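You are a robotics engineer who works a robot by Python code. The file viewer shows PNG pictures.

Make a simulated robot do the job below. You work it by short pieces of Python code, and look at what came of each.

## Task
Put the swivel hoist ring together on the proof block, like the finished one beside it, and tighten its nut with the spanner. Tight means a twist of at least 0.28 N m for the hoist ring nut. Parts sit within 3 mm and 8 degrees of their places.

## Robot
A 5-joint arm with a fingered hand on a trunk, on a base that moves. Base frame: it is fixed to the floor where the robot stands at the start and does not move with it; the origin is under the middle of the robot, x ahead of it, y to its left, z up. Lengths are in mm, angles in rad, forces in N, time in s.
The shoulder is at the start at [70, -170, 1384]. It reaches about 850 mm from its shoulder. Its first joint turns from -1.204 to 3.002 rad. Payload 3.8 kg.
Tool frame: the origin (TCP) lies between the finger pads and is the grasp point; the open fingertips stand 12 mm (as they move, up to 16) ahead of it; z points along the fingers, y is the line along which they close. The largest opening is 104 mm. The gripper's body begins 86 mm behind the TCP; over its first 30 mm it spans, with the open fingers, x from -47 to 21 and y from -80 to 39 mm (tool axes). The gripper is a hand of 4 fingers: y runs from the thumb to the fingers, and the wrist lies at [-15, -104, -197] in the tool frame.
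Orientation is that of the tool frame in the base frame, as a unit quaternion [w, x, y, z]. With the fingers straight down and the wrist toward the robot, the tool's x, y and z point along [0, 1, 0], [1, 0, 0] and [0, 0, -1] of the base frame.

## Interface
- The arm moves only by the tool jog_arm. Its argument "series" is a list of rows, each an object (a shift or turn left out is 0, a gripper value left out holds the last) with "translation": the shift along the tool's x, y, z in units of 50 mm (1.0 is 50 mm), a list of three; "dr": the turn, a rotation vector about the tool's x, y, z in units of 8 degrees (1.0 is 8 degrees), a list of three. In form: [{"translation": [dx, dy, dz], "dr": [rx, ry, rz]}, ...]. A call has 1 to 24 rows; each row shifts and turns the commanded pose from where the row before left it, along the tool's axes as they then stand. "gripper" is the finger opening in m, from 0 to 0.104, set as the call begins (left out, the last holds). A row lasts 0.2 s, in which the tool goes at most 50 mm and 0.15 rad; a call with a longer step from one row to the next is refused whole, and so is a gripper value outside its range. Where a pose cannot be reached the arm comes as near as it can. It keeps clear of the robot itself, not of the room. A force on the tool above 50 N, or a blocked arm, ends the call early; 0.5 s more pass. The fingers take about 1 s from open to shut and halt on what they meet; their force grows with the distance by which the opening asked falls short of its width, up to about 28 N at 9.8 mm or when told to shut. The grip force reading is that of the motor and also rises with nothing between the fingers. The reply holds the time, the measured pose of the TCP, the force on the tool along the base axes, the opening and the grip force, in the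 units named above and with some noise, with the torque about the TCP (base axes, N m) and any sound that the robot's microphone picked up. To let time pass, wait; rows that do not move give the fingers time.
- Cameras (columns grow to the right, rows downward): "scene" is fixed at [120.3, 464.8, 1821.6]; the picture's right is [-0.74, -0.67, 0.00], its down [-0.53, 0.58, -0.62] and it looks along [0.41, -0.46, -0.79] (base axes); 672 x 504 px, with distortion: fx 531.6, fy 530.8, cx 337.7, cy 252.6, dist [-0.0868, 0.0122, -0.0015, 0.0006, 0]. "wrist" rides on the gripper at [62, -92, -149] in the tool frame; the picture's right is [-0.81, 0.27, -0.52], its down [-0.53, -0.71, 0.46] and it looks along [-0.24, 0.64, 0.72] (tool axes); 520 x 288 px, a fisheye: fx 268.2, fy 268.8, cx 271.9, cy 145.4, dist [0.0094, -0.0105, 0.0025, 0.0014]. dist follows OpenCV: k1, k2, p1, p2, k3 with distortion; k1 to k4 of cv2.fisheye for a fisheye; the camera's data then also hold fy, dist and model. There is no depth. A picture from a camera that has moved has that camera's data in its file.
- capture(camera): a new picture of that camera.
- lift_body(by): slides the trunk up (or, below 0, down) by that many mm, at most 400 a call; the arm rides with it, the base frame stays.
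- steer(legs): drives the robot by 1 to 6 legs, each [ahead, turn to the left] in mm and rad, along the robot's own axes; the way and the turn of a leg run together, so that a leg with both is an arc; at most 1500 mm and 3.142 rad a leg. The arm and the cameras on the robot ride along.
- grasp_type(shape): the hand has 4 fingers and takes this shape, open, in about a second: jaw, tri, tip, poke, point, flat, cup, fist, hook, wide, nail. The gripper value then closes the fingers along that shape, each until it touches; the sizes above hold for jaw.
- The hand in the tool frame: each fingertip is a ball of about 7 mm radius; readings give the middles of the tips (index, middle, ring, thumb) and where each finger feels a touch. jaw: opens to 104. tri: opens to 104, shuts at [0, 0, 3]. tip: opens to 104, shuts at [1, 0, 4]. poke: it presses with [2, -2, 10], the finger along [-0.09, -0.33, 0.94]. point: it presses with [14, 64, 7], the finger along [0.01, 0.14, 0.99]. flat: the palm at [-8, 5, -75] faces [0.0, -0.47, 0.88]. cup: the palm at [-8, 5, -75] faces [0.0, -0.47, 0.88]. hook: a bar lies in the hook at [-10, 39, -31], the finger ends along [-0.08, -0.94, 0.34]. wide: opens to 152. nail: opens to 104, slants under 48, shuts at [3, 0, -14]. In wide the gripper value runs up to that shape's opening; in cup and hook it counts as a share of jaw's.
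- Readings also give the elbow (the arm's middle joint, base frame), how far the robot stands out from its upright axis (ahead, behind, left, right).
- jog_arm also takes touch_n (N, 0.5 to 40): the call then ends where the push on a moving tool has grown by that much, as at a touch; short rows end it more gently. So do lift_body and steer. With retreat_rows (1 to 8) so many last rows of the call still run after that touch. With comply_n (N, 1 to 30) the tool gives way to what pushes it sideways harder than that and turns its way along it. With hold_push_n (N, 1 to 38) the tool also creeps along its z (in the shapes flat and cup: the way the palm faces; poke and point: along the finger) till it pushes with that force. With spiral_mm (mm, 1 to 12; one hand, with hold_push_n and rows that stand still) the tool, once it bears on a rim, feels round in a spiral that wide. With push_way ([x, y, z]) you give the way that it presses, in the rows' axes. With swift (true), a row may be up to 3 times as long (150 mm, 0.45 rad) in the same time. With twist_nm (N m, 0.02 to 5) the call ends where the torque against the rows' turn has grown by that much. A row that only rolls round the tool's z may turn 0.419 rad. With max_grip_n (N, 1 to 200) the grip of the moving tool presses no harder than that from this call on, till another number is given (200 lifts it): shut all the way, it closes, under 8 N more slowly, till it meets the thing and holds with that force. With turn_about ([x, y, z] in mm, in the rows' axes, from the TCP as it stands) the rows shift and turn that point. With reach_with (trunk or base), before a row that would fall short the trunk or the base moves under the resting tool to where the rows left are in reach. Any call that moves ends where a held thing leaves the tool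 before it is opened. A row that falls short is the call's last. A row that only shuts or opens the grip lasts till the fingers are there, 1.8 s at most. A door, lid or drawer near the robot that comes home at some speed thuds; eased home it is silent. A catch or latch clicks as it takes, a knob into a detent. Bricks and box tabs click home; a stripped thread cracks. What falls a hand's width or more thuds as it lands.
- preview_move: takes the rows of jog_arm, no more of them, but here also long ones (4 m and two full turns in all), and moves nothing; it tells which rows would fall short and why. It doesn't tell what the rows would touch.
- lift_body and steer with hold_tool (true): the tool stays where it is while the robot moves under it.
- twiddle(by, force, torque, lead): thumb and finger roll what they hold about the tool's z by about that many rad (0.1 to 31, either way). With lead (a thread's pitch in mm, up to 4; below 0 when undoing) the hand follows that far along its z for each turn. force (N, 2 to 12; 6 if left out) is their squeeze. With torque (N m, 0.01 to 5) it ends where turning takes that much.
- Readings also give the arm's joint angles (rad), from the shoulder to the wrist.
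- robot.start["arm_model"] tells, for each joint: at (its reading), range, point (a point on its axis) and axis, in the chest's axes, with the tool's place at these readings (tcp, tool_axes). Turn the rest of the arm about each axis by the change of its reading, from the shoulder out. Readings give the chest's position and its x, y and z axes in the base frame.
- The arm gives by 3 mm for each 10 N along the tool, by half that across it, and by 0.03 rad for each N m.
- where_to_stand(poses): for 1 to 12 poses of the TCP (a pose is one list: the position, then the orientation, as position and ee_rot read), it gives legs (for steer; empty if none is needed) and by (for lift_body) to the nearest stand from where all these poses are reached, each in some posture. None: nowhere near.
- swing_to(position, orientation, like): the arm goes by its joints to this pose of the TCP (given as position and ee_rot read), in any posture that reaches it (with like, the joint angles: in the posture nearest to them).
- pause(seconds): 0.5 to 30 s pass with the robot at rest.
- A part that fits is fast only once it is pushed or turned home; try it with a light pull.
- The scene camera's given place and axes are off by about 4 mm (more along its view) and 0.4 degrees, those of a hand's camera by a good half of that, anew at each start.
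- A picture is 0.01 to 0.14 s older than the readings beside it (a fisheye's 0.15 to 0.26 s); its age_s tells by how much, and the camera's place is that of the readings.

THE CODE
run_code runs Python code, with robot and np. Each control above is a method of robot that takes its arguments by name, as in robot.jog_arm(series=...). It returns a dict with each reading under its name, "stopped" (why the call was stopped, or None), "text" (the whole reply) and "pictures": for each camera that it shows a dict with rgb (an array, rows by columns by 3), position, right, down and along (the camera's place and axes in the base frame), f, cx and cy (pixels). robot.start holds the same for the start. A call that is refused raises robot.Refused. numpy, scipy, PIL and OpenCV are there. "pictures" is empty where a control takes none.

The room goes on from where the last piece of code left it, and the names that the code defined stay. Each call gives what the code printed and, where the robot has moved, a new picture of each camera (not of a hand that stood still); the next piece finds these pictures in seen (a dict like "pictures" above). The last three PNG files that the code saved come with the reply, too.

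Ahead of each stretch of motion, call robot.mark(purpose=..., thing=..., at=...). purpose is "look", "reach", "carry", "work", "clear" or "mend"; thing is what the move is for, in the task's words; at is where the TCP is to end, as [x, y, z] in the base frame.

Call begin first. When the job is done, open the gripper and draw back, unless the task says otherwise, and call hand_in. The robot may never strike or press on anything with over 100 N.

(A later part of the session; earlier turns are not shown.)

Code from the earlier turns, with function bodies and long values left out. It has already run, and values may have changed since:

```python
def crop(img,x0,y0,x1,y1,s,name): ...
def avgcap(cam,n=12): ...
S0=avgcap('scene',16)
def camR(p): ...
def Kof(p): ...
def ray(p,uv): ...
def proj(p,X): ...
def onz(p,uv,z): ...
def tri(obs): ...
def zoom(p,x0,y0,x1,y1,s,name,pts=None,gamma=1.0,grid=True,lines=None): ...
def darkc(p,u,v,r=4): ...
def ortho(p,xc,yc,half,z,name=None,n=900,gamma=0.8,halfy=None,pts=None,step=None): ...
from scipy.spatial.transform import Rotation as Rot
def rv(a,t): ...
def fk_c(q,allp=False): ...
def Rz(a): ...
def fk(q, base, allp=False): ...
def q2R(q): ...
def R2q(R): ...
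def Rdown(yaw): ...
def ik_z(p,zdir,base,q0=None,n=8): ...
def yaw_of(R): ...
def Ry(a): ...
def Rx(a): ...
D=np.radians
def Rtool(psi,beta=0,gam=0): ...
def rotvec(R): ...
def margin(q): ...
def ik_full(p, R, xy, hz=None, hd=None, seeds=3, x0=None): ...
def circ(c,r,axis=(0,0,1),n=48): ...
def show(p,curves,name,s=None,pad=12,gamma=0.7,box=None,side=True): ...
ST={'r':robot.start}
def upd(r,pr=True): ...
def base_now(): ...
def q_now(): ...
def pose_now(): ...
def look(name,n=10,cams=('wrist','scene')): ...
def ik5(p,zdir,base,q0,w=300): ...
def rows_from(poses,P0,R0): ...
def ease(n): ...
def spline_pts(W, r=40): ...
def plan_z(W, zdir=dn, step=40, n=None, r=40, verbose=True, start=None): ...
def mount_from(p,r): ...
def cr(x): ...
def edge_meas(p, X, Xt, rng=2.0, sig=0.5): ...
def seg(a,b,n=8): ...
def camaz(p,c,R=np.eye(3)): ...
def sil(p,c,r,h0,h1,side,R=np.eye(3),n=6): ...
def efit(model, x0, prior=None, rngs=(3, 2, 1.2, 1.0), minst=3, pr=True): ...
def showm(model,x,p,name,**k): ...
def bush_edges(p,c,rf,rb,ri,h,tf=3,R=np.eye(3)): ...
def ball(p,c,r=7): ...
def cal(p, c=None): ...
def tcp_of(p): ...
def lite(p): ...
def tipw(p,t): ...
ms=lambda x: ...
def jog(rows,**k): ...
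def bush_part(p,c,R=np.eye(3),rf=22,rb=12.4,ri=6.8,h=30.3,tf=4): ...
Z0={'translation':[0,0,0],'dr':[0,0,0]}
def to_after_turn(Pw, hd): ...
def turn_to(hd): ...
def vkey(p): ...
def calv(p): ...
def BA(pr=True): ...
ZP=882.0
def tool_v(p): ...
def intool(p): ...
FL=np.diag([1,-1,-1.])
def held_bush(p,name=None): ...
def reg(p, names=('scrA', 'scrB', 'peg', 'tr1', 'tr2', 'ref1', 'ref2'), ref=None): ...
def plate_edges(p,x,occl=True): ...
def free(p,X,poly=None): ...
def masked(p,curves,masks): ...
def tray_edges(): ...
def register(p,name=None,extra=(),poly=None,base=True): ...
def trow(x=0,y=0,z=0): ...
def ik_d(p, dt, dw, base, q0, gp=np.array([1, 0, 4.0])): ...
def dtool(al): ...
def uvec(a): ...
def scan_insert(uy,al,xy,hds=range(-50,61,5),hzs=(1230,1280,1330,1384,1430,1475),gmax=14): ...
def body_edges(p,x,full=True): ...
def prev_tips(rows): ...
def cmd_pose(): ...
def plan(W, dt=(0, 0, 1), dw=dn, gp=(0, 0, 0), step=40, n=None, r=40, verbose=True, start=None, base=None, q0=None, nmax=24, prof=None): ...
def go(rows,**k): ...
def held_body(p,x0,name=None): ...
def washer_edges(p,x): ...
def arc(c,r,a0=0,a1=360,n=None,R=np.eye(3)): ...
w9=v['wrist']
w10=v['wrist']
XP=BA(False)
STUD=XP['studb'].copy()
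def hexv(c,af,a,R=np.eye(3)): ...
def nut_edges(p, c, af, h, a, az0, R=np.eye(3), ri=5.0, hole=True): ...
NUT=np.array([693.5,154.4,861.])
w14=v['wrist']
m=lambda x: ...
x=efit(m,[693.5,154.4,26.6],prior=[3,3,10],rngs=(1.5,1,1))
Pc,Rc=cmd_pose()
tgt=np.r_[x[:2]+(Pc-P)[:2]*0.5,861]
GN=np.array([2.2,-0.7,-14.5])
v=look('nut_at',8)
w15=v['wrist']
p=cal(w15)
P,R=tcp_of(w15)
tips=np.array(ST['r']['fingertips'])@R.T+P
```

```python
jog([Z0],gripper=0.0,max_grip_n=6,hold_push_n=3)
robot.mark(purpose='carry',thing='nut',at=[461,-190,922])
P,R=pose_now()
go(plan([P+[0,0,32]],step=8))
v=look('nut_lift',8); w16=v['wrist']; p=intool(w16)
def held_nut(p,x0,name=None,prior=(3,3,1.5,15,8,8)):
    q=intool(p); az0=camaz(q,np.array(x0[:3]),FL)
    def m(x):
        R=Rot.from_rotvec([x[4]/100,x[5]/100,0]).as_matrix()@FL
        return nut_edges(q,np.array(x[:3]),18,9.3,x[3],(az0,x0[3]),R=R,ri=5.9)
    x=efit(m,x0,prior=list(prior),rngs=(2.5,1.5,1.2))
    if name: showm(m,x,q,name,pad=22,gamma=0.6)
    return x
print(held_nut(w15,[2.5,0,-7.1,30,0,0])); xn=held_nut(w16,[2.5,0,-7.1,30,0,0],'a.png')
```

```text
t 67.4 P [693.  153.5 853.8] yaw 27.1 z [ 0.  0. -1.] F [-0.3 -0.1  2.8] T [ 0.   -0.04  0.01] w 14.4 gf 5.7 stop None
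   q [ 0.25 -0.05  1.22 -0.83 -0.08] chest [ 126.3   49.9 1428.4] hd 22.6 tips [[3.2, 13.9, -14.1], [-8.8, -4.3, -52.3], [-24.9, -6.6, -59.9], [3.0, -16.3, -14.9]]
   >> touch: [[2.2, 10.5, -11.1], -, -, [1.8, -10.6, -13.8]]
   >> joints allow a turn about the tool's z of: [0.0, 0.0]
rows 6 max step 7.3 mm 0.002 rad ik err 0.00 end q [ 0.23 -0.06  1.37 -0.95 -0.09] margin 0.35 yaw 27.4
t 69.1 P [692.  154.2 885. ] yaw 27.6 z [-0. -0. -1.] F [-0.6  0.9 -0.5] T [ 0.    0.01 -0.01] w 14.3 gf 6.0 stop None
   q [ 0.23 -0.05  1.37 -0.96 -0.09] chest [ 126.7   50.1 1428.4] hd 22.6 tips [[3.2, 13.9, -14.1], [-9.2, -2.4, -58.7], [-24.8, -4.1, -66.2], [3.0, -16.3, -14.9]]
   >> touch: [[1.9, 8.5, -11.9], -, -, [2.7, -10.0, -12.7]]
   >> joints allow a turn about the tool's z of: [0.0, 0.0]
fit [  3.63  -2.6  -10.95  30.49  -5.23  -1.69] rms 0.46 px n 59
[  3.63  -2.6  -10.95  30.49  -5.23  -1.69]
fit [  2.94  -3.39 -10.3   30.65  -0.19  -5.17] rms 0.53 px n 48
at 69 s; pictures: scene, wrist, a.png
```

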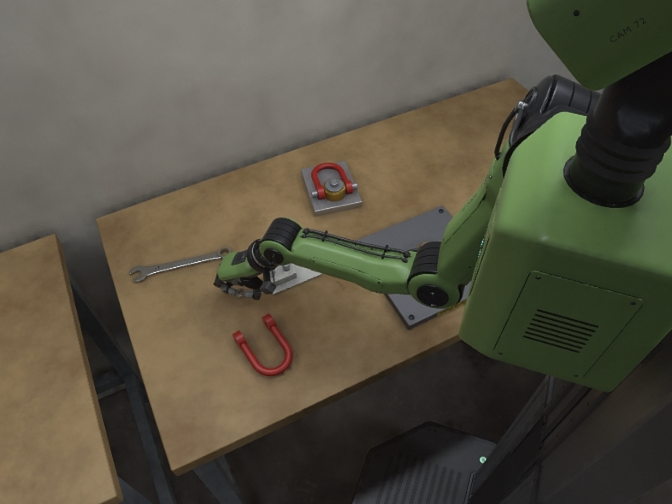

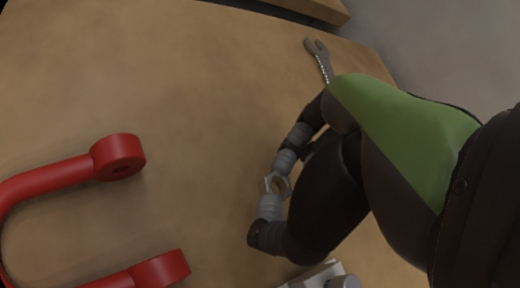

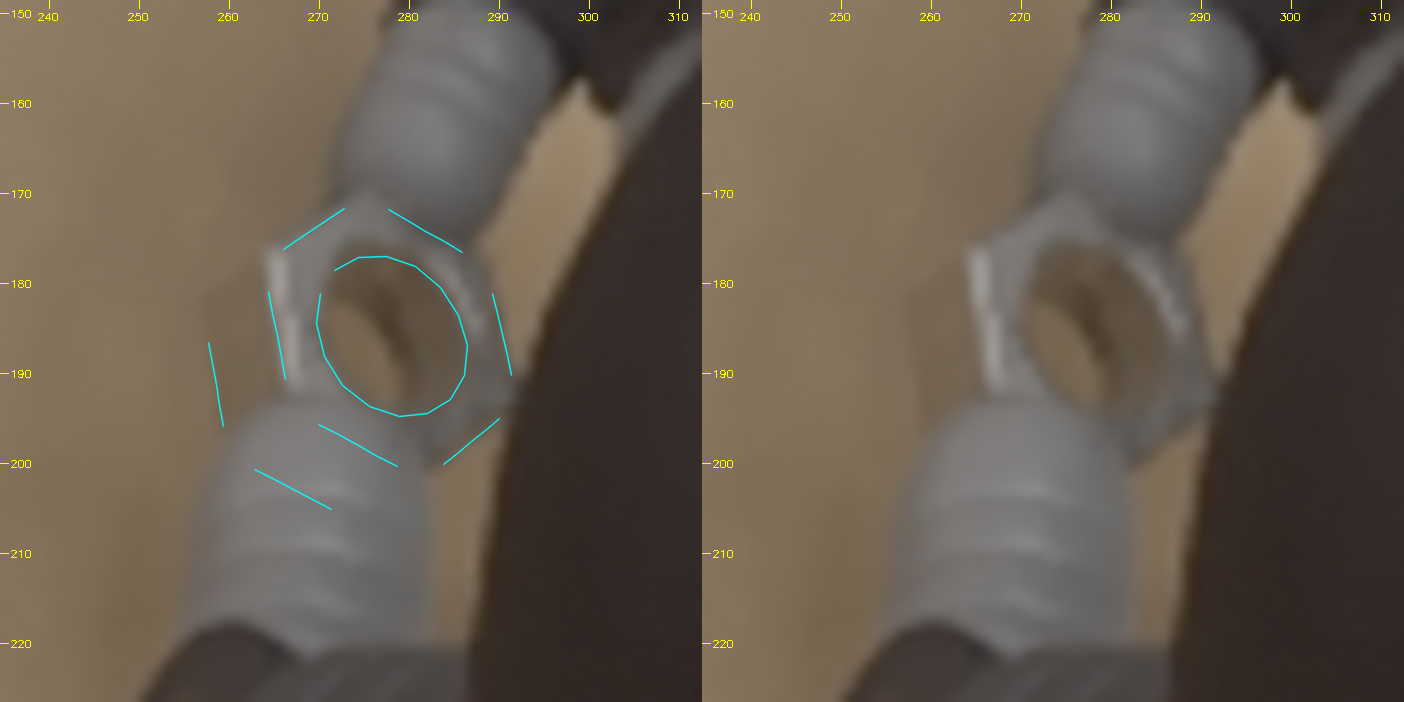

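```python
GNUT=np.array([2.2,-0.4,-7.1]); STOP=np.r_[STUD[:2],928.3]
HD=D(0); Pt=to_after_turn(STOP+[0,0,24],HD); P,R=pose_now(); print(Pt)
go(plan([np.r_[P[:2]+[-15,-12],945],Pt],gp=GNUT,step=36,r=40))
turn_to(HD)
go(plan([STOP+[0,0,18],STOP+[0,0,6]],gp=GNUT,step=10,r=5))
upd(robot.pause(seconds=0.5),False)
v=look('nut_over',8); w17=v['wrist']; q=register(w17); Pv,Rv=tool_v(w17); print(Pv,Rv[:,2]*1000,cmd_pose()[0])
p=intool(w17); st=Rv.T@(XP['studt']-Pv); print('stud top in tool',st)
show(p,[np.array(hexv(GNUT+[0,0,-9.3],18.4,30,FL)*2)[:7],circ(GNUT+[0,0,-9.3],6),circ(st,5),circ(st+[0,0,13.5],21.7)],'a.png',pad=10,gamma=0.6)
```

```text
[527.41 -43.34 952.3 ]
rows 11 max step 34.5 mm 0.052 rad ik err 0.00 end q [-0.48  0.33  2.22 -1.14  0.49] margin 0.29 yaw 8.2
t 71.7 P [526.9 -46.2 945.5] yaw 8.0 z [-0. -0. -1.] F [-0.9 -0.6 -0.2] T [ 0.03 -0.01  0.  ] w 14.3 gf 6.0 stop None
   q [-0.47  0.33  2.22 -1.14  0.49] chest [ 126.6   50.1 1428.4] hd 22.6 tips [[3.2, 13.9, -14.1], [-9.2, -2.4, -58.7], [-24.8, -4.1, -66.2], [3.0, -16.3, -14.9]]
   >> touch: [[2.7, 8.6, -12.0], -, -, [2.0, -9.5, -12.8]]
   >> joints allow a turn about the tool's z of: [0.0, 0.0]
t 73.4 P [ 460.1 -191.2  943.7] yaw -14.2 z [ 0. -0. -1.] F [ 0.2 -0.2 -0.5] T [0.02 0.01 0.01] w 14.3 gf 5.7 stop None
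   q [-0.48  0.33  2.22 -1.14  0.49] chest [ 126.8   50.2 1428.4] hd 0.2 tips [[3.2, 13.9, -14.1], [-9.2, -2.4, -58.7], [-24.8, -4.1, -66.2], [3.0, -16.3, -14.9]]
   >> touch: [[1.7, 9.4, -12.1], -, -, [2.5, -10.1, -13.0]]
rows 3 max step 7.6 mm 0.006 rad ik err 0.00 end q [-0.48  0.32  2.16 -1.07  0.48] margin 0.31 yaw -13.5
t 74.3 P [ 459.9 -192.3  926.4] yaw -13.6 z [-0.  0. -1.] F [ 0.1  0.9 -0.4] T [-0.03  0.03  0.01] w 14.4 gf 5.9 stop None
   q [-0.48  0.32  2.16 -1.07  0.48] chest [ 126.6   50.  1428.4] hd 0.3 tips [[3.2, 13.9, -14.1], [-9.2, -2.4, -58.7], [-24.8, -4.1, -66.2], [3.0, -16.3, -14.9]]
   >> touch: [[2.0, 9.4, -12.2], -, -, [2.4, -9.5, -13.2]]
   >> joints allow a turn about the tool's z of: [0.0, 0.0]
fit [ 0.97 -0.85 -0.82 -0.29  1.28 -0.21] rms 0.29 px n 93
[ 460.17 -191.9   927.39] [  -4.81   -0.76 -999.99] [ 460.71 -192.21  927.06]
stud top in tool [ 1.96  0.16 -1.37]
at 75 s; pictures: scene, wrist, a.png
```

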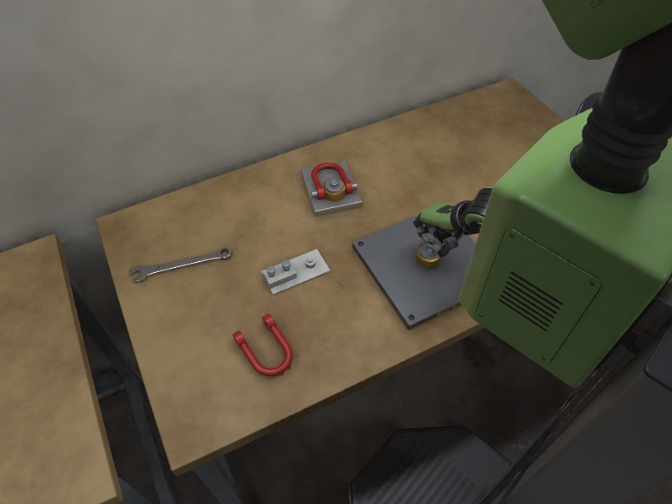

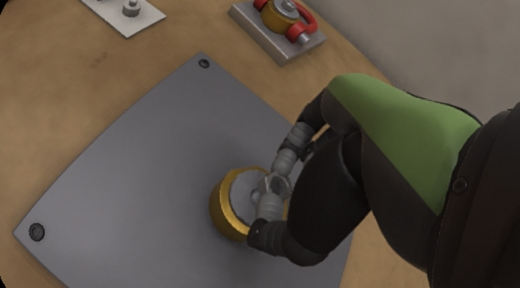

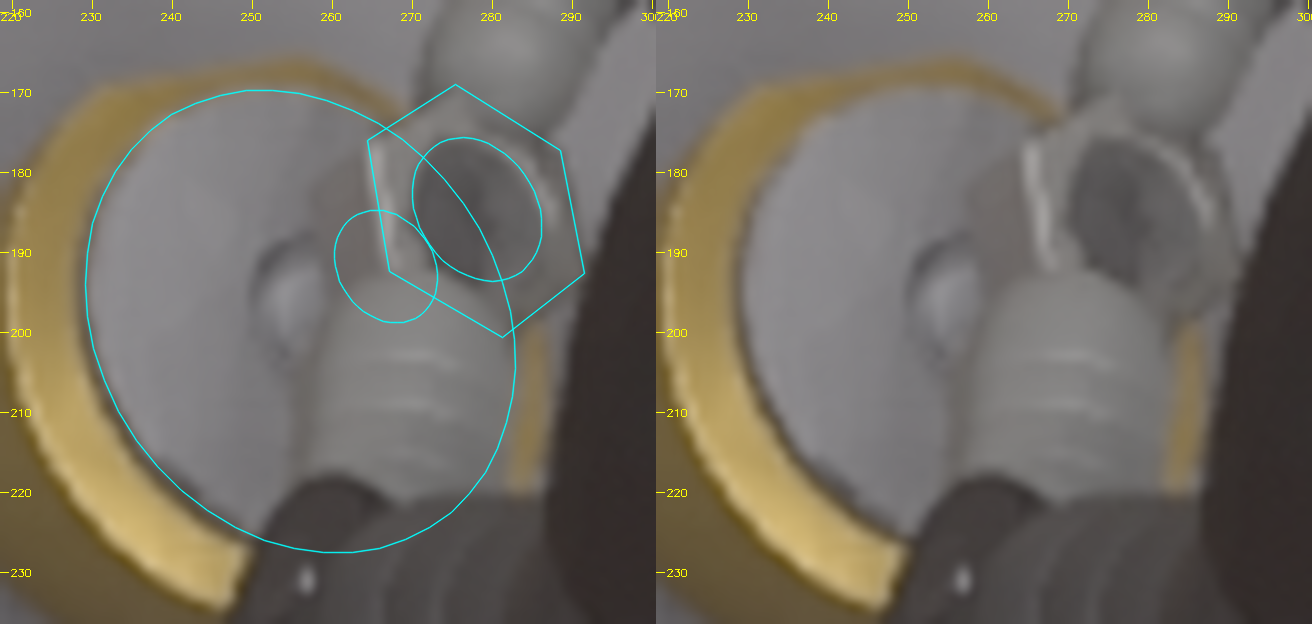

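```python
Pc,Rc=cmd_pose(); T=Pc+Rc@[-0.2,0.5,0]
go(plan([T+[0,0,-2],T+[0,0,-12]],step=2.5,r=1,start=(Pc,Rc)),touch_n=2.5)
v=look('nut_on',8); w18=v['wrist']; q=register(w18); Pv,Rv=tool_v(w18); print(Pv,Rv[:,2]*1000)
p=intool(w18); st=Rv.T@(XP['studt']-Pv); print('stud top in tool',st)
show(p,[np.array(hexv(GNUT+[0,0,-9.3],18.4,30,FL)*2)[:7],circ(GNUT+[0,0,-9.3],6),circ(st,5),circ(st+[0,0,13.5],21.7)],'a.png',pad=10,gamma=0.6)
```

```text
rows 7 max step 2.3 mm 0.002 rad ik err 0.00 end q [-0.48  0.31  2.12 -1.02  0.46] margin 0.35 yaw -13.0
t 76.8 P [ 460.7 -192.2  917.1] yaw -13.2 z [ 0. -0. -1.] F [-0.1  0.8  1.3] T [0.   0.01 0.04] w 14.9 gf 6.7 stop stopped in row 7: the force on the tool changed by as much as was asked; the commanded pose now lies on the row's line, as far along as the tool got
   q [-0.48  0.31  2.13 -1.03  0.46] chest [ 126.3   50.  1428.4] hd 0.2 tips [[3.2, 13.9, -14.1], [-9.2, -2.4, -58.7], [-24.8, -4.1, -66.2], [3.0, -16.3, -14.9]]
   >> touch: [[0.7, 8.7, -10.5], -, -, [2.2, -9.9, -14.3]]
   >> joints allow a turn about the tool's z of: [0.0, 0.0]
   >> stopped in row 7: the force on the tool changed by as much as was asked; the commanded pose now lies on the row's line, as far along as the tool got
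fit [-0.12 -0.87 -0.33 -2.71  0.4  -0.23] rms 0.34 px n 92
[ 460.67 -191.84  917.99] [    0.25    -1.3  -1000.  ]
stud top in tool [  1.78  -0.29 -10.77]
at 77 s; pictures: scene, wrist, a.png
```

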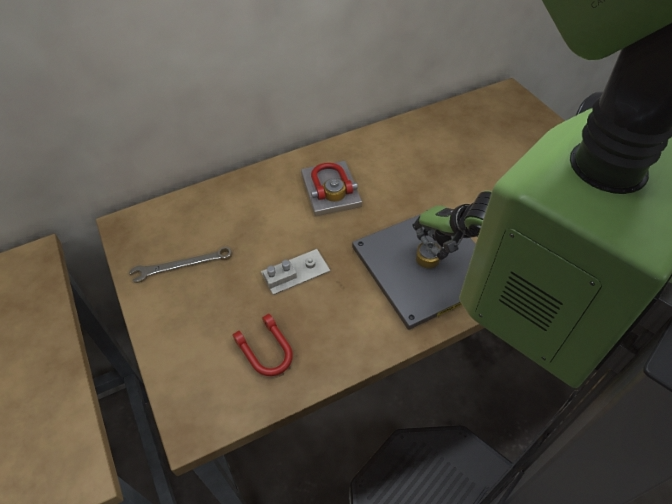

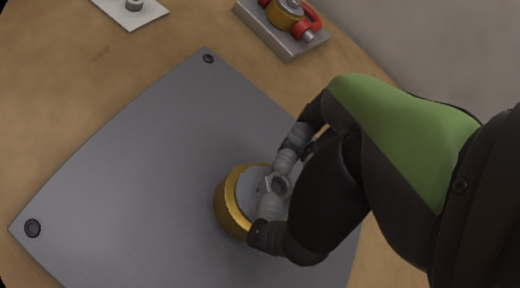

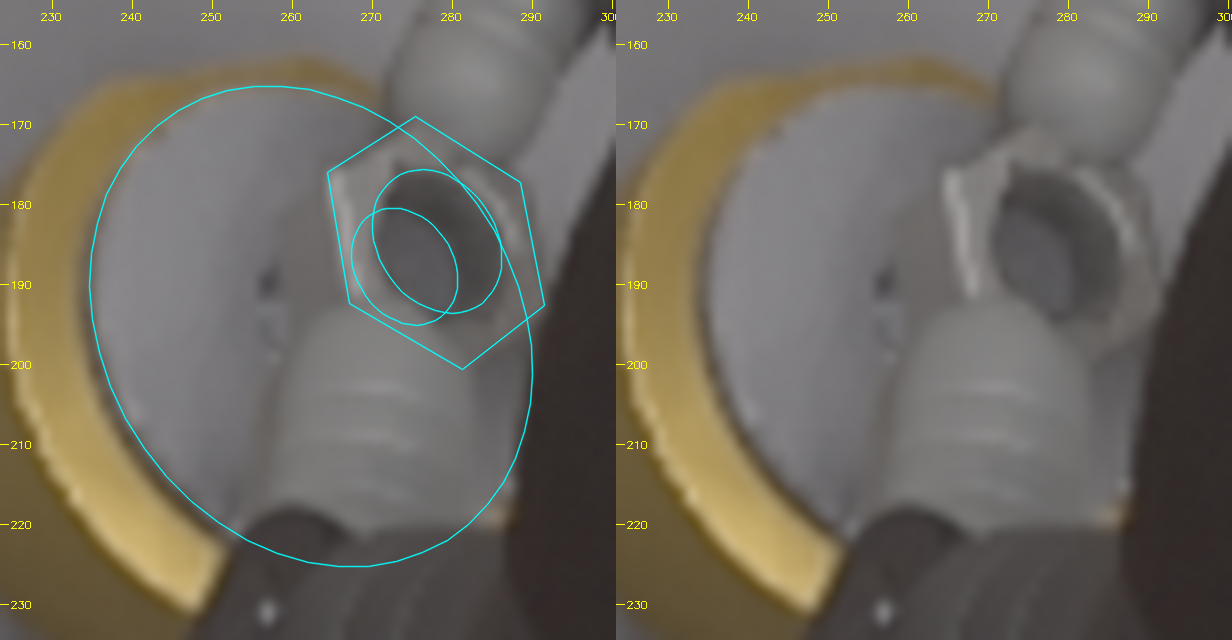

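```python
robot.mark(purpose='work',thing='hoist ring nut',at=[460.7,-192,908])
r=upd(robot.twiddle(by=12.6,force=5,torque=0.06,lead=1.75))
upd(robot.pause(seconds=0.5),False)
v=look('nut_t1',8); w19=v['wrist']; q=register(w19); Pv,Rv=tool_v(w19); print(Pv)
def nut_on_stud(q,z0,name=None,pad=14):
    res=[]
    for a0 in (0,15,30,45):
        az=camaz(q,STUD)
        m=lambda x:nut_edges(q,np.r_[STUD[:2]+x[2:4],x[0]],18.4,9.3,x[1],(az,a0),ri=5.9)
        x=efit(m,[z0,a0,0,0],prior=[4,20,0.3,0.3],rngs=(2.5,1.5,1.2),pr=False)
        sc=np.mean(np.concatenate([np.minimum(edge_meas(p,X,Xt,0.6)[2],15) for p,(X,Xt) in m(x)])); res.append((sc,x,m))
    res.sort(key=lambda t:-t[0]); sc,x,m=res[0]; print([(round(s,1),y.round(1).tolist()) for s,y,_ in res])
    if name: showm(m,x,q,name,pad=pad,gamma=0.7)
    return x
nut_on_stud(q,921.5,'a.png',pad=20)
```

```text
t 116.8 P [ 460.4 -192.8  914.5] yaw -13.2 z [ 0.  0. -1.] F [ 0.  -0.4  0.9] T [ 0.01 -0.03  0.  ] w 21.5 gf 0.0 stop None
   q [-0.48  0.31  2.11 -1.02  0.46] chest [ 126.4   50.  1428.4] hd 0.2 tips [[8.4, 18.3, -14.4], [-8.4, -2.6, -51.4], [-25.1, -5.3, -58.4], [-2.2, -18.4, -15.3]]
   >> fingers rolled: 12.566
   >> strokes: 20
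fit [ 0.2  -1.17 -0.67 -1.86  1.38 -0.06] rms 0.32 px n 91
[ 460.45 -192.45  914.57]
[(np.float32(6.1), [919.3, 8.6, 0.0, 0.1]), (np.float32(5.4), [920.5, 41.0, 0.0, 0.0]), (np.float32(5.2), [919.5, 5.7, -0.0, 0.1]), (np.float32(4.8), [920.7, 43.3, 0.1, 0.1])]
at 117 s; pictures: scene, wrist, a.png
```

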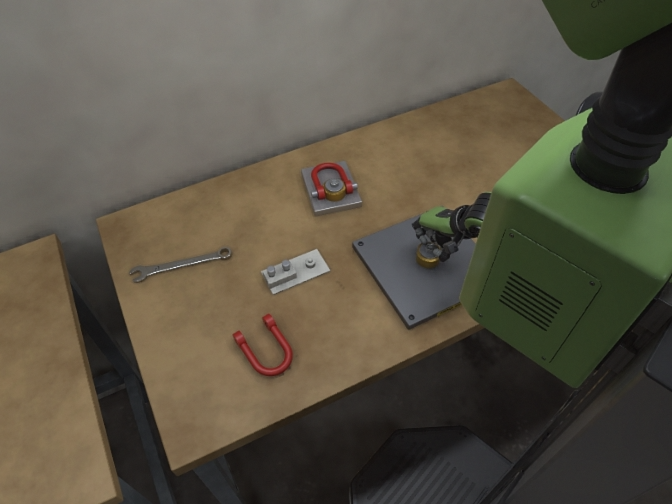

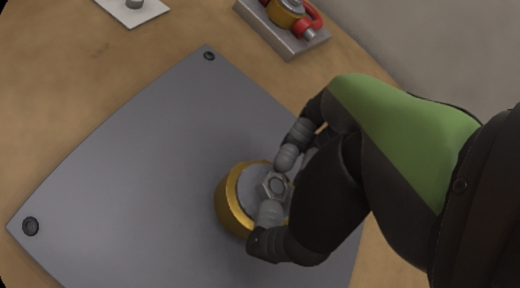

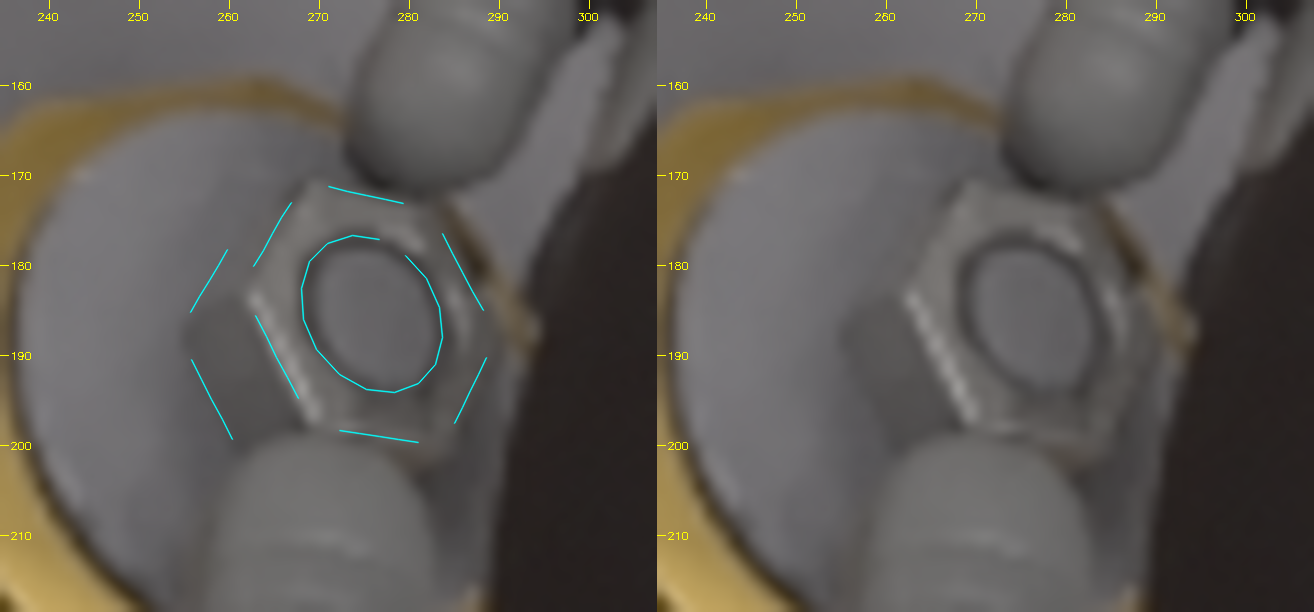

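```python
r=upd(robot.twiddle(by=11.0,force=5,torque=0.06,lead=3.4))
upd(robot.pause(seconds=0.5),False)
v=look('nut_t2',8); w20=v['wrist']; q=register(w20); Pv,Rv=tool_v(w20); print(Pv)
nut_on_stud(q,915.5,'a.png',pad=20)
```

```text
t 157.2 P [ 460.4 -193.4  909.3] yaw -13.1 z [ 0.  0. -1.] F [-0.4 -0.1  1.8] T [ 0.01 -0.04 -0.03] w 23.9 gf 0.1 stop None
   q [-0.48  0.3   2.1  -1.    0.46] chest [ 126.4   50.  1428.4] hd 0.3 tips [[7.5, 18.9, -13.0], [-8.8, -3.3, -45.2], [-25.7, -5.9, -53.4], [-1.0, -18.9, -14.8]]
   >> mean force: [0.09, -0.33, 0.48]
   >> touch: [[8.2, 17.7, -7.3], -, -, -]
   >> fingers rolled: 10.961
   >> strokes: 19
fit [-0.18 -0.71 -0.25 -3.02  0.19 -0.04] rms 0.33 px n 91
[ 461.11 -192.32  910.06]
[(np.float32(7.1), [916.3, 4.6, -0.0, 0.0]), (np.float32(7.0), [916.2, 63.7, -0.1, -0.1]), (np.float32(6.9), [916.2, 3.0, -0.0, -0.0]), (np.float32(5.0), [916.1, 18.7, 0.1, 0.1])]
at 158 s; pictures: scene, wrist, a.png
```

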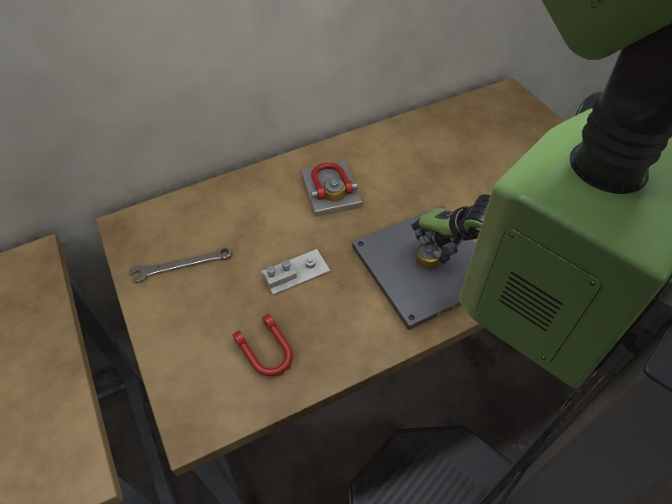

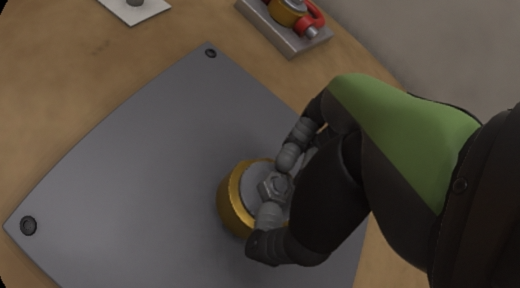

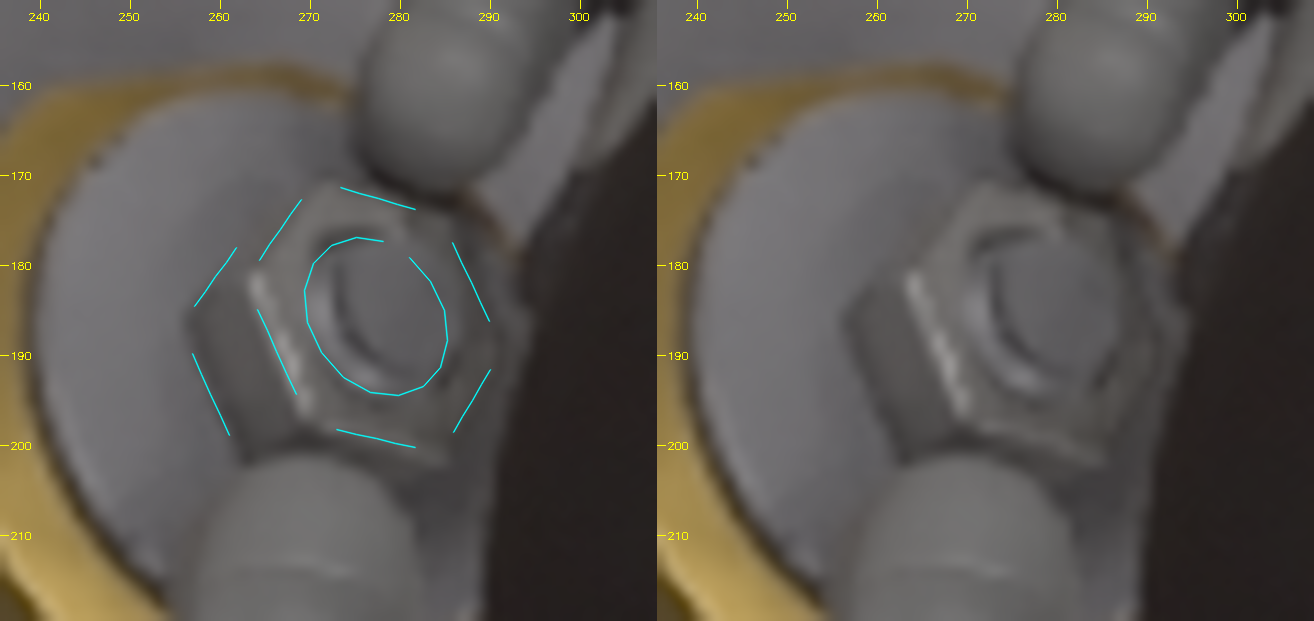

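```python
r=upd(robot.twiddle(by=7.0,force=5,torque=0.06,lead=0.1))
v=look('nut_t3',8); w21=v['wrist']; q=register(w21); Pv,Rv=tool_v(w21); print(Pv)
nut_on_stud(q,915.5,'a.png',pad=20)
```

```text
t 188.5 P [ 460.1 -193.4  909.1] yaw -13.1 z [ 0.  0. -1.] F [ 1.1 -0.1  0.8] T [-0.01  0.01  0.01] w 23.8 gf 0.1 stop None
   q [-0.48  0.3   2.1  -1.    0.46] chest [ 126.4   50.  1428.4] hd 0.3 tips [[7.6, 19.6, -13.8], [-7.8, -3.7, -46.8], [-25.1, -5.9, -55.3], [-2.9, -18.9, -15.5]]
   >> mean force: [0.22, -0.22, 1.34]
   >> touch: [[8.1, 18.9, -7.3], -, -, -]
   >> fingers rolled: 6.946
   >> strokes: 14
fit [-0.19 -0.5  -0.3  -3.38  0.11 -0.02] rms 0.33 px n 91
[ 460.69 -192.32  909.81]
[(np.float32(8.9), [916.3, 2.5, -0.0, 0.0]), (np.float32(8.8), [916.3, 62.6, -0.0, -0.0]), (np.float32(8.6), [916.3, 2.9, -0.0, 0.0]), (np.float32(4.2), [916.0, 18.2, 0.1, 0.1])]
at 188 s; pictures: scene, wrist, a.png
```

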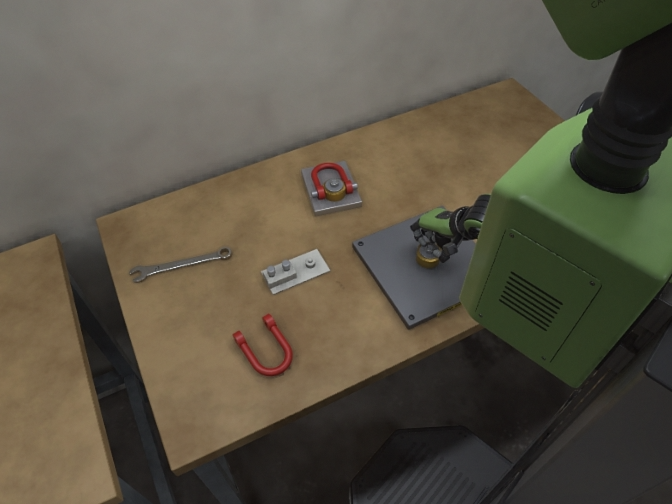

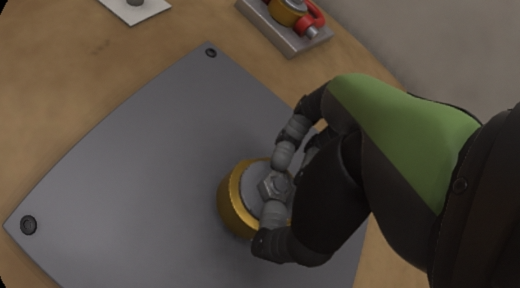

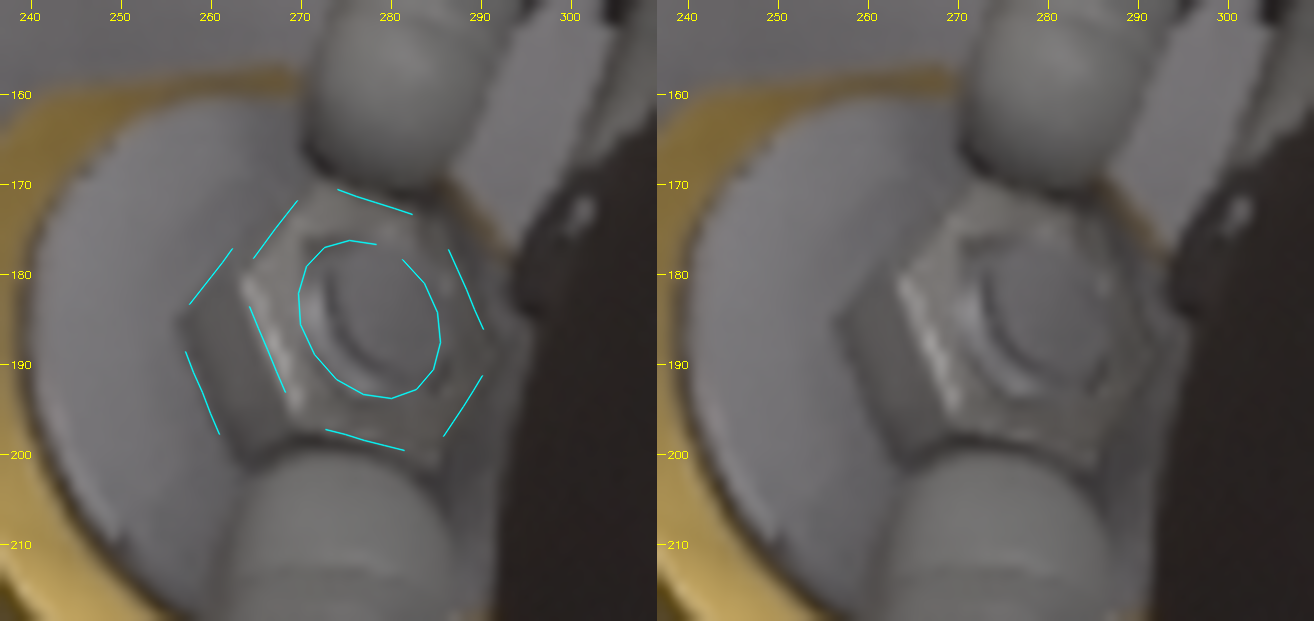

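```python
robot.mark(purpose='clear',thing='hoist ring nut',at=[461,-200,962])
P,R=pose_now()
go(plan([P+[0,0,25],P+[-3,-8,53]],step=22,r=15),gripper=0.040)
upd(robot.pause(seconds=0.5),False)
v=look('nut_done',8); w22=v['wrist']; q=register(w22)
ortho(q,STUD[0],STUD[1],42,ZP+29.5,'a.png',n=800,pts=[STUD],gamma=0.7)
def bail_frame(x):
    # x: eye-mid x,y,z, yaw of the way from the eyes to the bow (deg), droop (deg)
    a=D(x[3]); b=D(x[4]); e1=np.array([np.cos(a)*np.cos(b),np.sin(a)*np.cos(b),-np.sin(b)]); e2=np.array([-np.sin(a),np.cos(a),0]); 
    if len(x)>5: e2=rv(e1,D(x[5]))@e2
    return np.array(x[:3]),np.c_[e1,e2,np.cross(e1,e2)]
def tube_sil(p,C,T,r,side):
    d=C-np.array(p['position']); n=np.cross(T,d); n/=np.linalg.norm(n,axis=1,keepdims=True); X=C+side*r*n; return X,X+T*0.3
BG=dict(hw=35.0,ew=7.3,er=15.5,hr=5.0,L=72.,tr=6.8)
def bail_edges(p,x,g,vis=None,parts='lbe'):
    c,R=bail_frame(x); out=[]; e1,e2,e3=R.T; cam=np.array(p['position'])
    if 'l' in parts:
        for s in (1,-1):
            C=c+s*g['hw']*e2+np.linspace(24,g['L'],8)[:,None]*e1
            for sd in (1,-1): out.append(tube_sil(p,C,np.tile(e1,(8,1)),g['tr'],sd))
    if 'b' in parts:
        t=D(np.linspace(-80,80,14))[:,None]; C=c+g['L']*e1+g['hw']*(np.cos(t)*e1+np.sin(t)*e2); T=-np.sin(t)*e1+np.cos(t)*e2
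        for sd in (1,-1): out.append(tube_sil(p,C,T,g['tr'],sd))
    if 'e' in parts:
        Re=np.c_[e1,e3,-e2]
        for i,s in enumerate((1,-1)):
            ce=c+s*g['hw']*e2; sg=vis[i][0]; az=vis[i][1]
            out.append(arc(ce+sg*g['ew']*e2,g['er'],45,315,n=24,R=Re))
            if vis[i][2]: out.append(arc(ce+sg*g['ew']*e2,g['hr'],n=12,R=Re))
            out.append(arc(ce-sg*g['ew']*e2,g['er'],max(az-70,45),az+70,n=10,R=Re))
    return out
def bail_vis(p,x,g):
    c,R=bail_frame(x); o=[]
    for s in (1,-1):
        d=R.T@(np.array(p['position'])-c-s*g['hw']*R[:,1]); o.append((np.sign(d[1]),np.degrees(np.arctan2(d[2],d[0]))%360,abs(d[1])/np.linalg.norm(d)>0.3))
    return o
keys=list(BG); x0=np.r_[613.5,188.5,877,167,5,[BG[k] for k in keys]]
vs=[calv(w9),calv(w10),cal(w14),cal(w16),cal(S0)]
vis=[bail_vis(p,x0[:5],BG) for p in vs]
mks=[[free(p,X) for X,_ in bail_edges(p,x0[:5],BG,vi)] for p,vi in zip(vs,vis)]
m=lambda x:sum([masked(p,bail_edges(p,x[:5],dict(zip(keys,x[5:])),vi),mk) for p,vi,mk in zip(vs,vis,mks)],[])
xb_=efit(m,x0,rngs=(5,4,3,2,1.5)); print(dict(zip(keys,xb_[5:].round(2))))
showm(m,xb_,vs[0],'b.png',pad=8,side=False); showm(m,xb_,vs[2],'c.png',pad=8,side=False,s=5)
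```

```text
rows 4 max step 18.0 mm 0.029 rad ik err 0.00 end q [-0.49  0.39  2.28 -1.2   0.59] margin 0.23 yaw -16.9
t 189.7 P [ 457.6 -203.2  962.3] yaw -16.9 z [ 0. -0. -1.] F [-0.9  0.2 -0.3] T [0.01 0.02 0.04] w 41.1 gf 0.1 stop None
   q [-0.49  0.39  2.28 -1.19  0.59] chest [ 126.4   50.  1428.4] hd 0.2 tips [[1.8, 27.9, -13.6], [-8.4, -4.3, -47.5], [-24.7, -6.2, -55.4], [0.7, -27.8, -15.1]]
   >> joints allow a turn about the tool's z of: [0.0, 0.0]
fit [-0.03  0.13  0.07 -1.01  0.37 -0.45] rms 0.32 px n 107
fit [614.25 189.98 878.19 167.34   5.03  34.9    7.71  16.45   5.33  65.     7.69] rms 0.54 px n 486
{'hw': np.float64(34.9), 'ew': np.float64(7.71), 'er': np.float64(16.45), 'hr': np.float64(5.33), 'L': np.float64(65.0), 'tr': np.float64(7.69)}
at 190 s; pictures: scene, wrist, a.png, b.png, c.png
```

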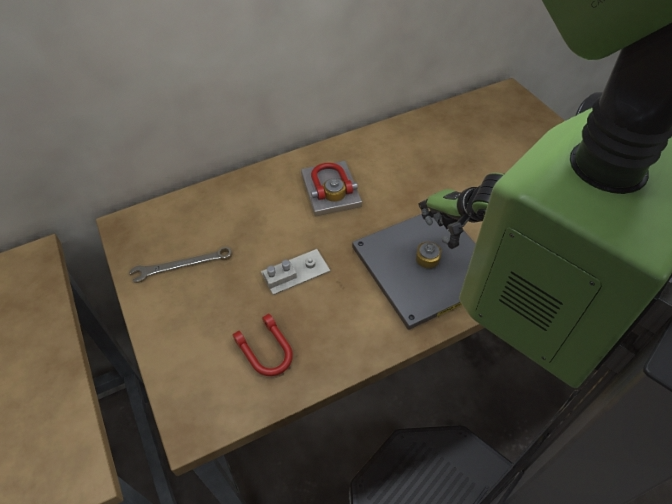

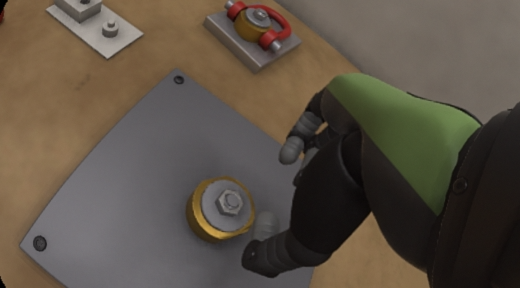

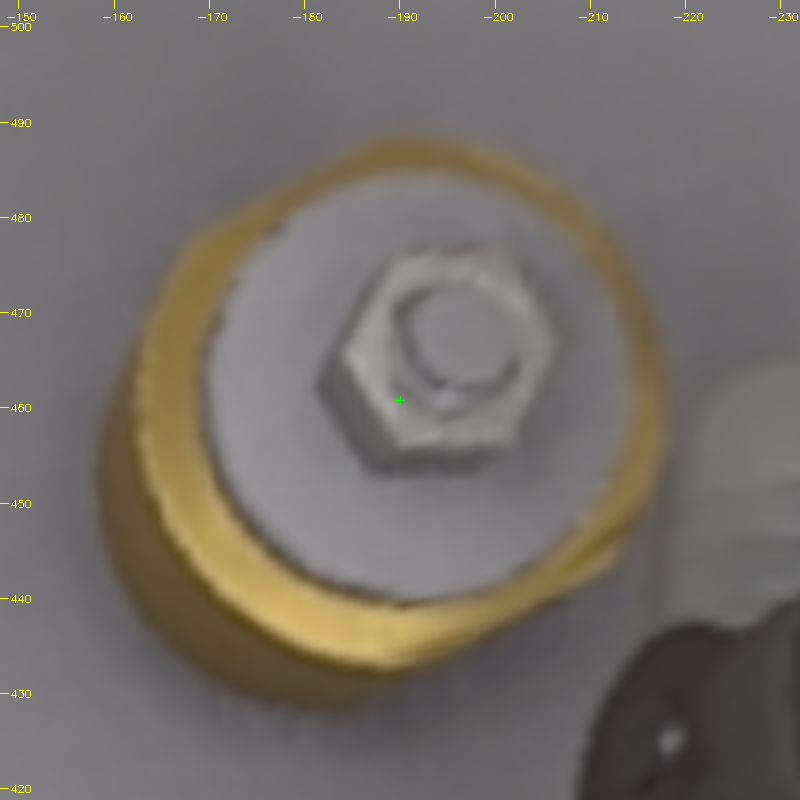

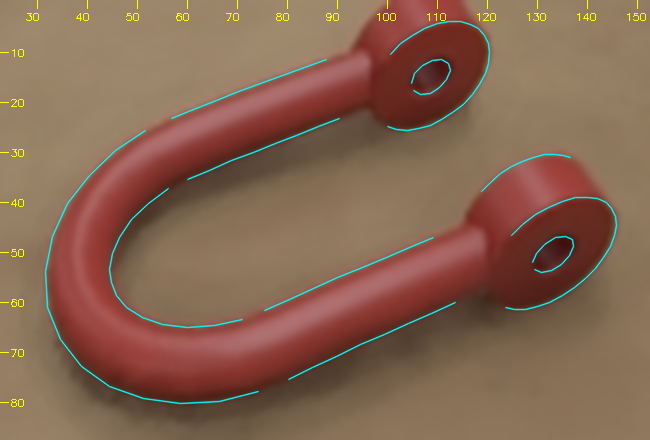

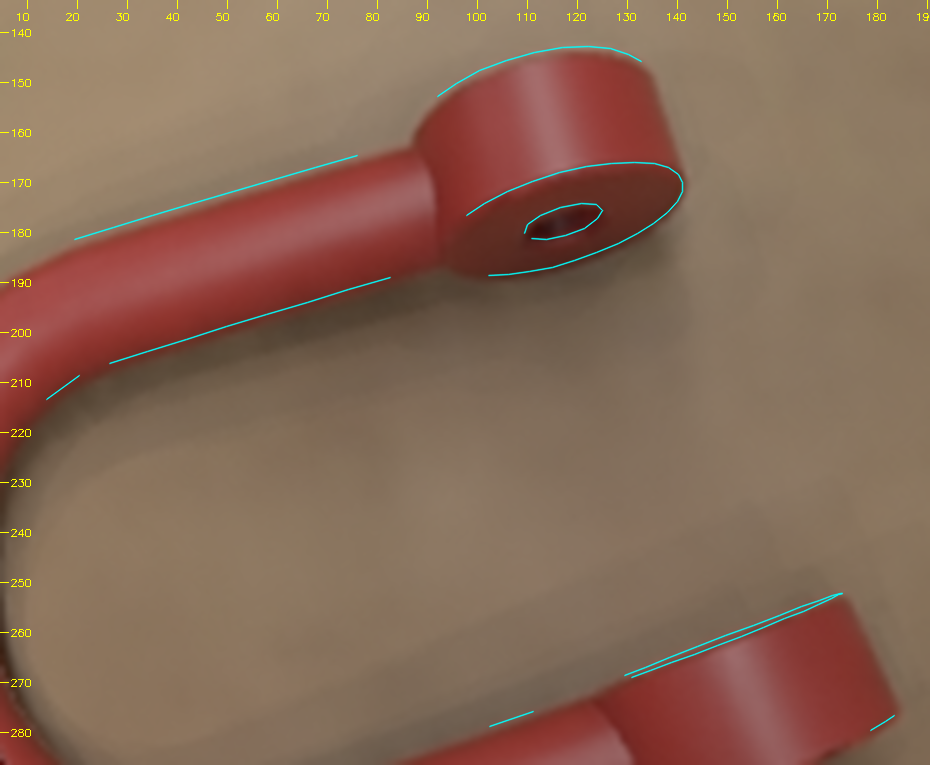

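```python
BG=dict(zip(keys,xb_[5:])); BG['tr']=7.55; BG['er']=16.4; BAIL=xb_[:5].copy()
def body_top(p,x,zt=ZP+29.5):
    c=np.array([x[0],x[1],zt]); R=Rz(D(x[2])); out=[]
    for s in (1,-1): out.append((p,seg(c+R@[s*x[3],-8,0],c+R@[s*x[3],8,0],9)))
    out+=[(p,arc(c,x[4],35,145,R=R)),(p,arc(c,x[4],215,325,R=R))]
    return out
q=calv(w22); m=lambda x:body_top(q,x); xbd=efit(m,[*STUD[:2],27.5,25.6,27.8],rngs=(1.5,1.2,1)); showm(m,xbd,q,'a.png',pad=8)
U1=xbd[2]
EY=np.array([0,1.,0])
def scan_y(p,psi,gp,hds,hzs,seeds,xy=None,tmax=8):
    xy=base_now()[:2] if xy is None else xy; out=[]
    for hd in hds:
        for hz in hzs:
            b=(xy[0],xy[1],D(hd),hz)
            for s in seeds:
                q,e,sv=ik_d(p,EY,uvec(psi),b,np.array(s),gp)
                if e>0.3 or margin(q)<0.05: continue
                P,R,J=fk(q,b,True); beta=np.degrees(np.arctan2(R[:,2]@uvec(psi+90),-R[2,2]))
                if abs(beta)<tmax: out.append((hd,hz,round(beta,1),round(sv),round(margin(q),2),int(J[2][2]),q.round(2).tolist())); break
    return out
c,R=bail_frame(BAIL); GB=c+R[:,0]*40; print(GB)
print('pick'); [print(x) for x in scan_y(GB,BAIL[3]-90,np.array([0,0,3.5]),range(55,100,5),(1350,1390,1428,1460),([-.6,.9,1.6,0,1.3],))]
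print('place'); [print(x) for x in scan_y(np.r_[STUD[:2],897.3],U1,np.array([-40,0,0.]),range(0,50,5),(1350,1390,1428,1460),([-.7,.8,1.9,-.4,1.1],))];
```

```text
fit [ 460.79 -190.25   27.26   25.46   27.81] rms 0.19 px n 40
[575.37 198.71 874.69]
pick
(70, 1350, np.float64(-3.8), 10, 0.22, 1265, [-0.93, 1.27, 2.08, -0.48, 1.13])
(75, 1390, np.float64(3.7), 12, 0.19, 1288, [-0.96, 1.17, 1.88, -0.23, 1.17])
(80, 1428, np.float64(3.4), 33, 0.22, 1296, [-0.94, 1.01, 1.75, -0.15, 1.08])
(80, 1460, np.float64(-6.2), 64, 0.34, 1277, [-0.82, 0.8, 1.72, -0.31, 0.77])
(85, 1460, np.float64(5.9), 52, 0.23, 1308, [-0.92, 0.9, 1.58, -0.01, 1.07])
place
(15, 1350, np.float64(5.3), 26, 0.13, 1265, [-1.02, 1.23, 2.29, -0.51, 1.1])
(20, 1390, np.float64(-0.4), 8, 0.17, 1251, [-0.98, 0.92, 2.2, -0.54, 0.82])
(25, 1460, np.float64(-3.0), 64, 0.25, 1269, [-0.9, 0.65, 1.95, -0.41, 0.59])
at 190 s; pictures: a.png
```

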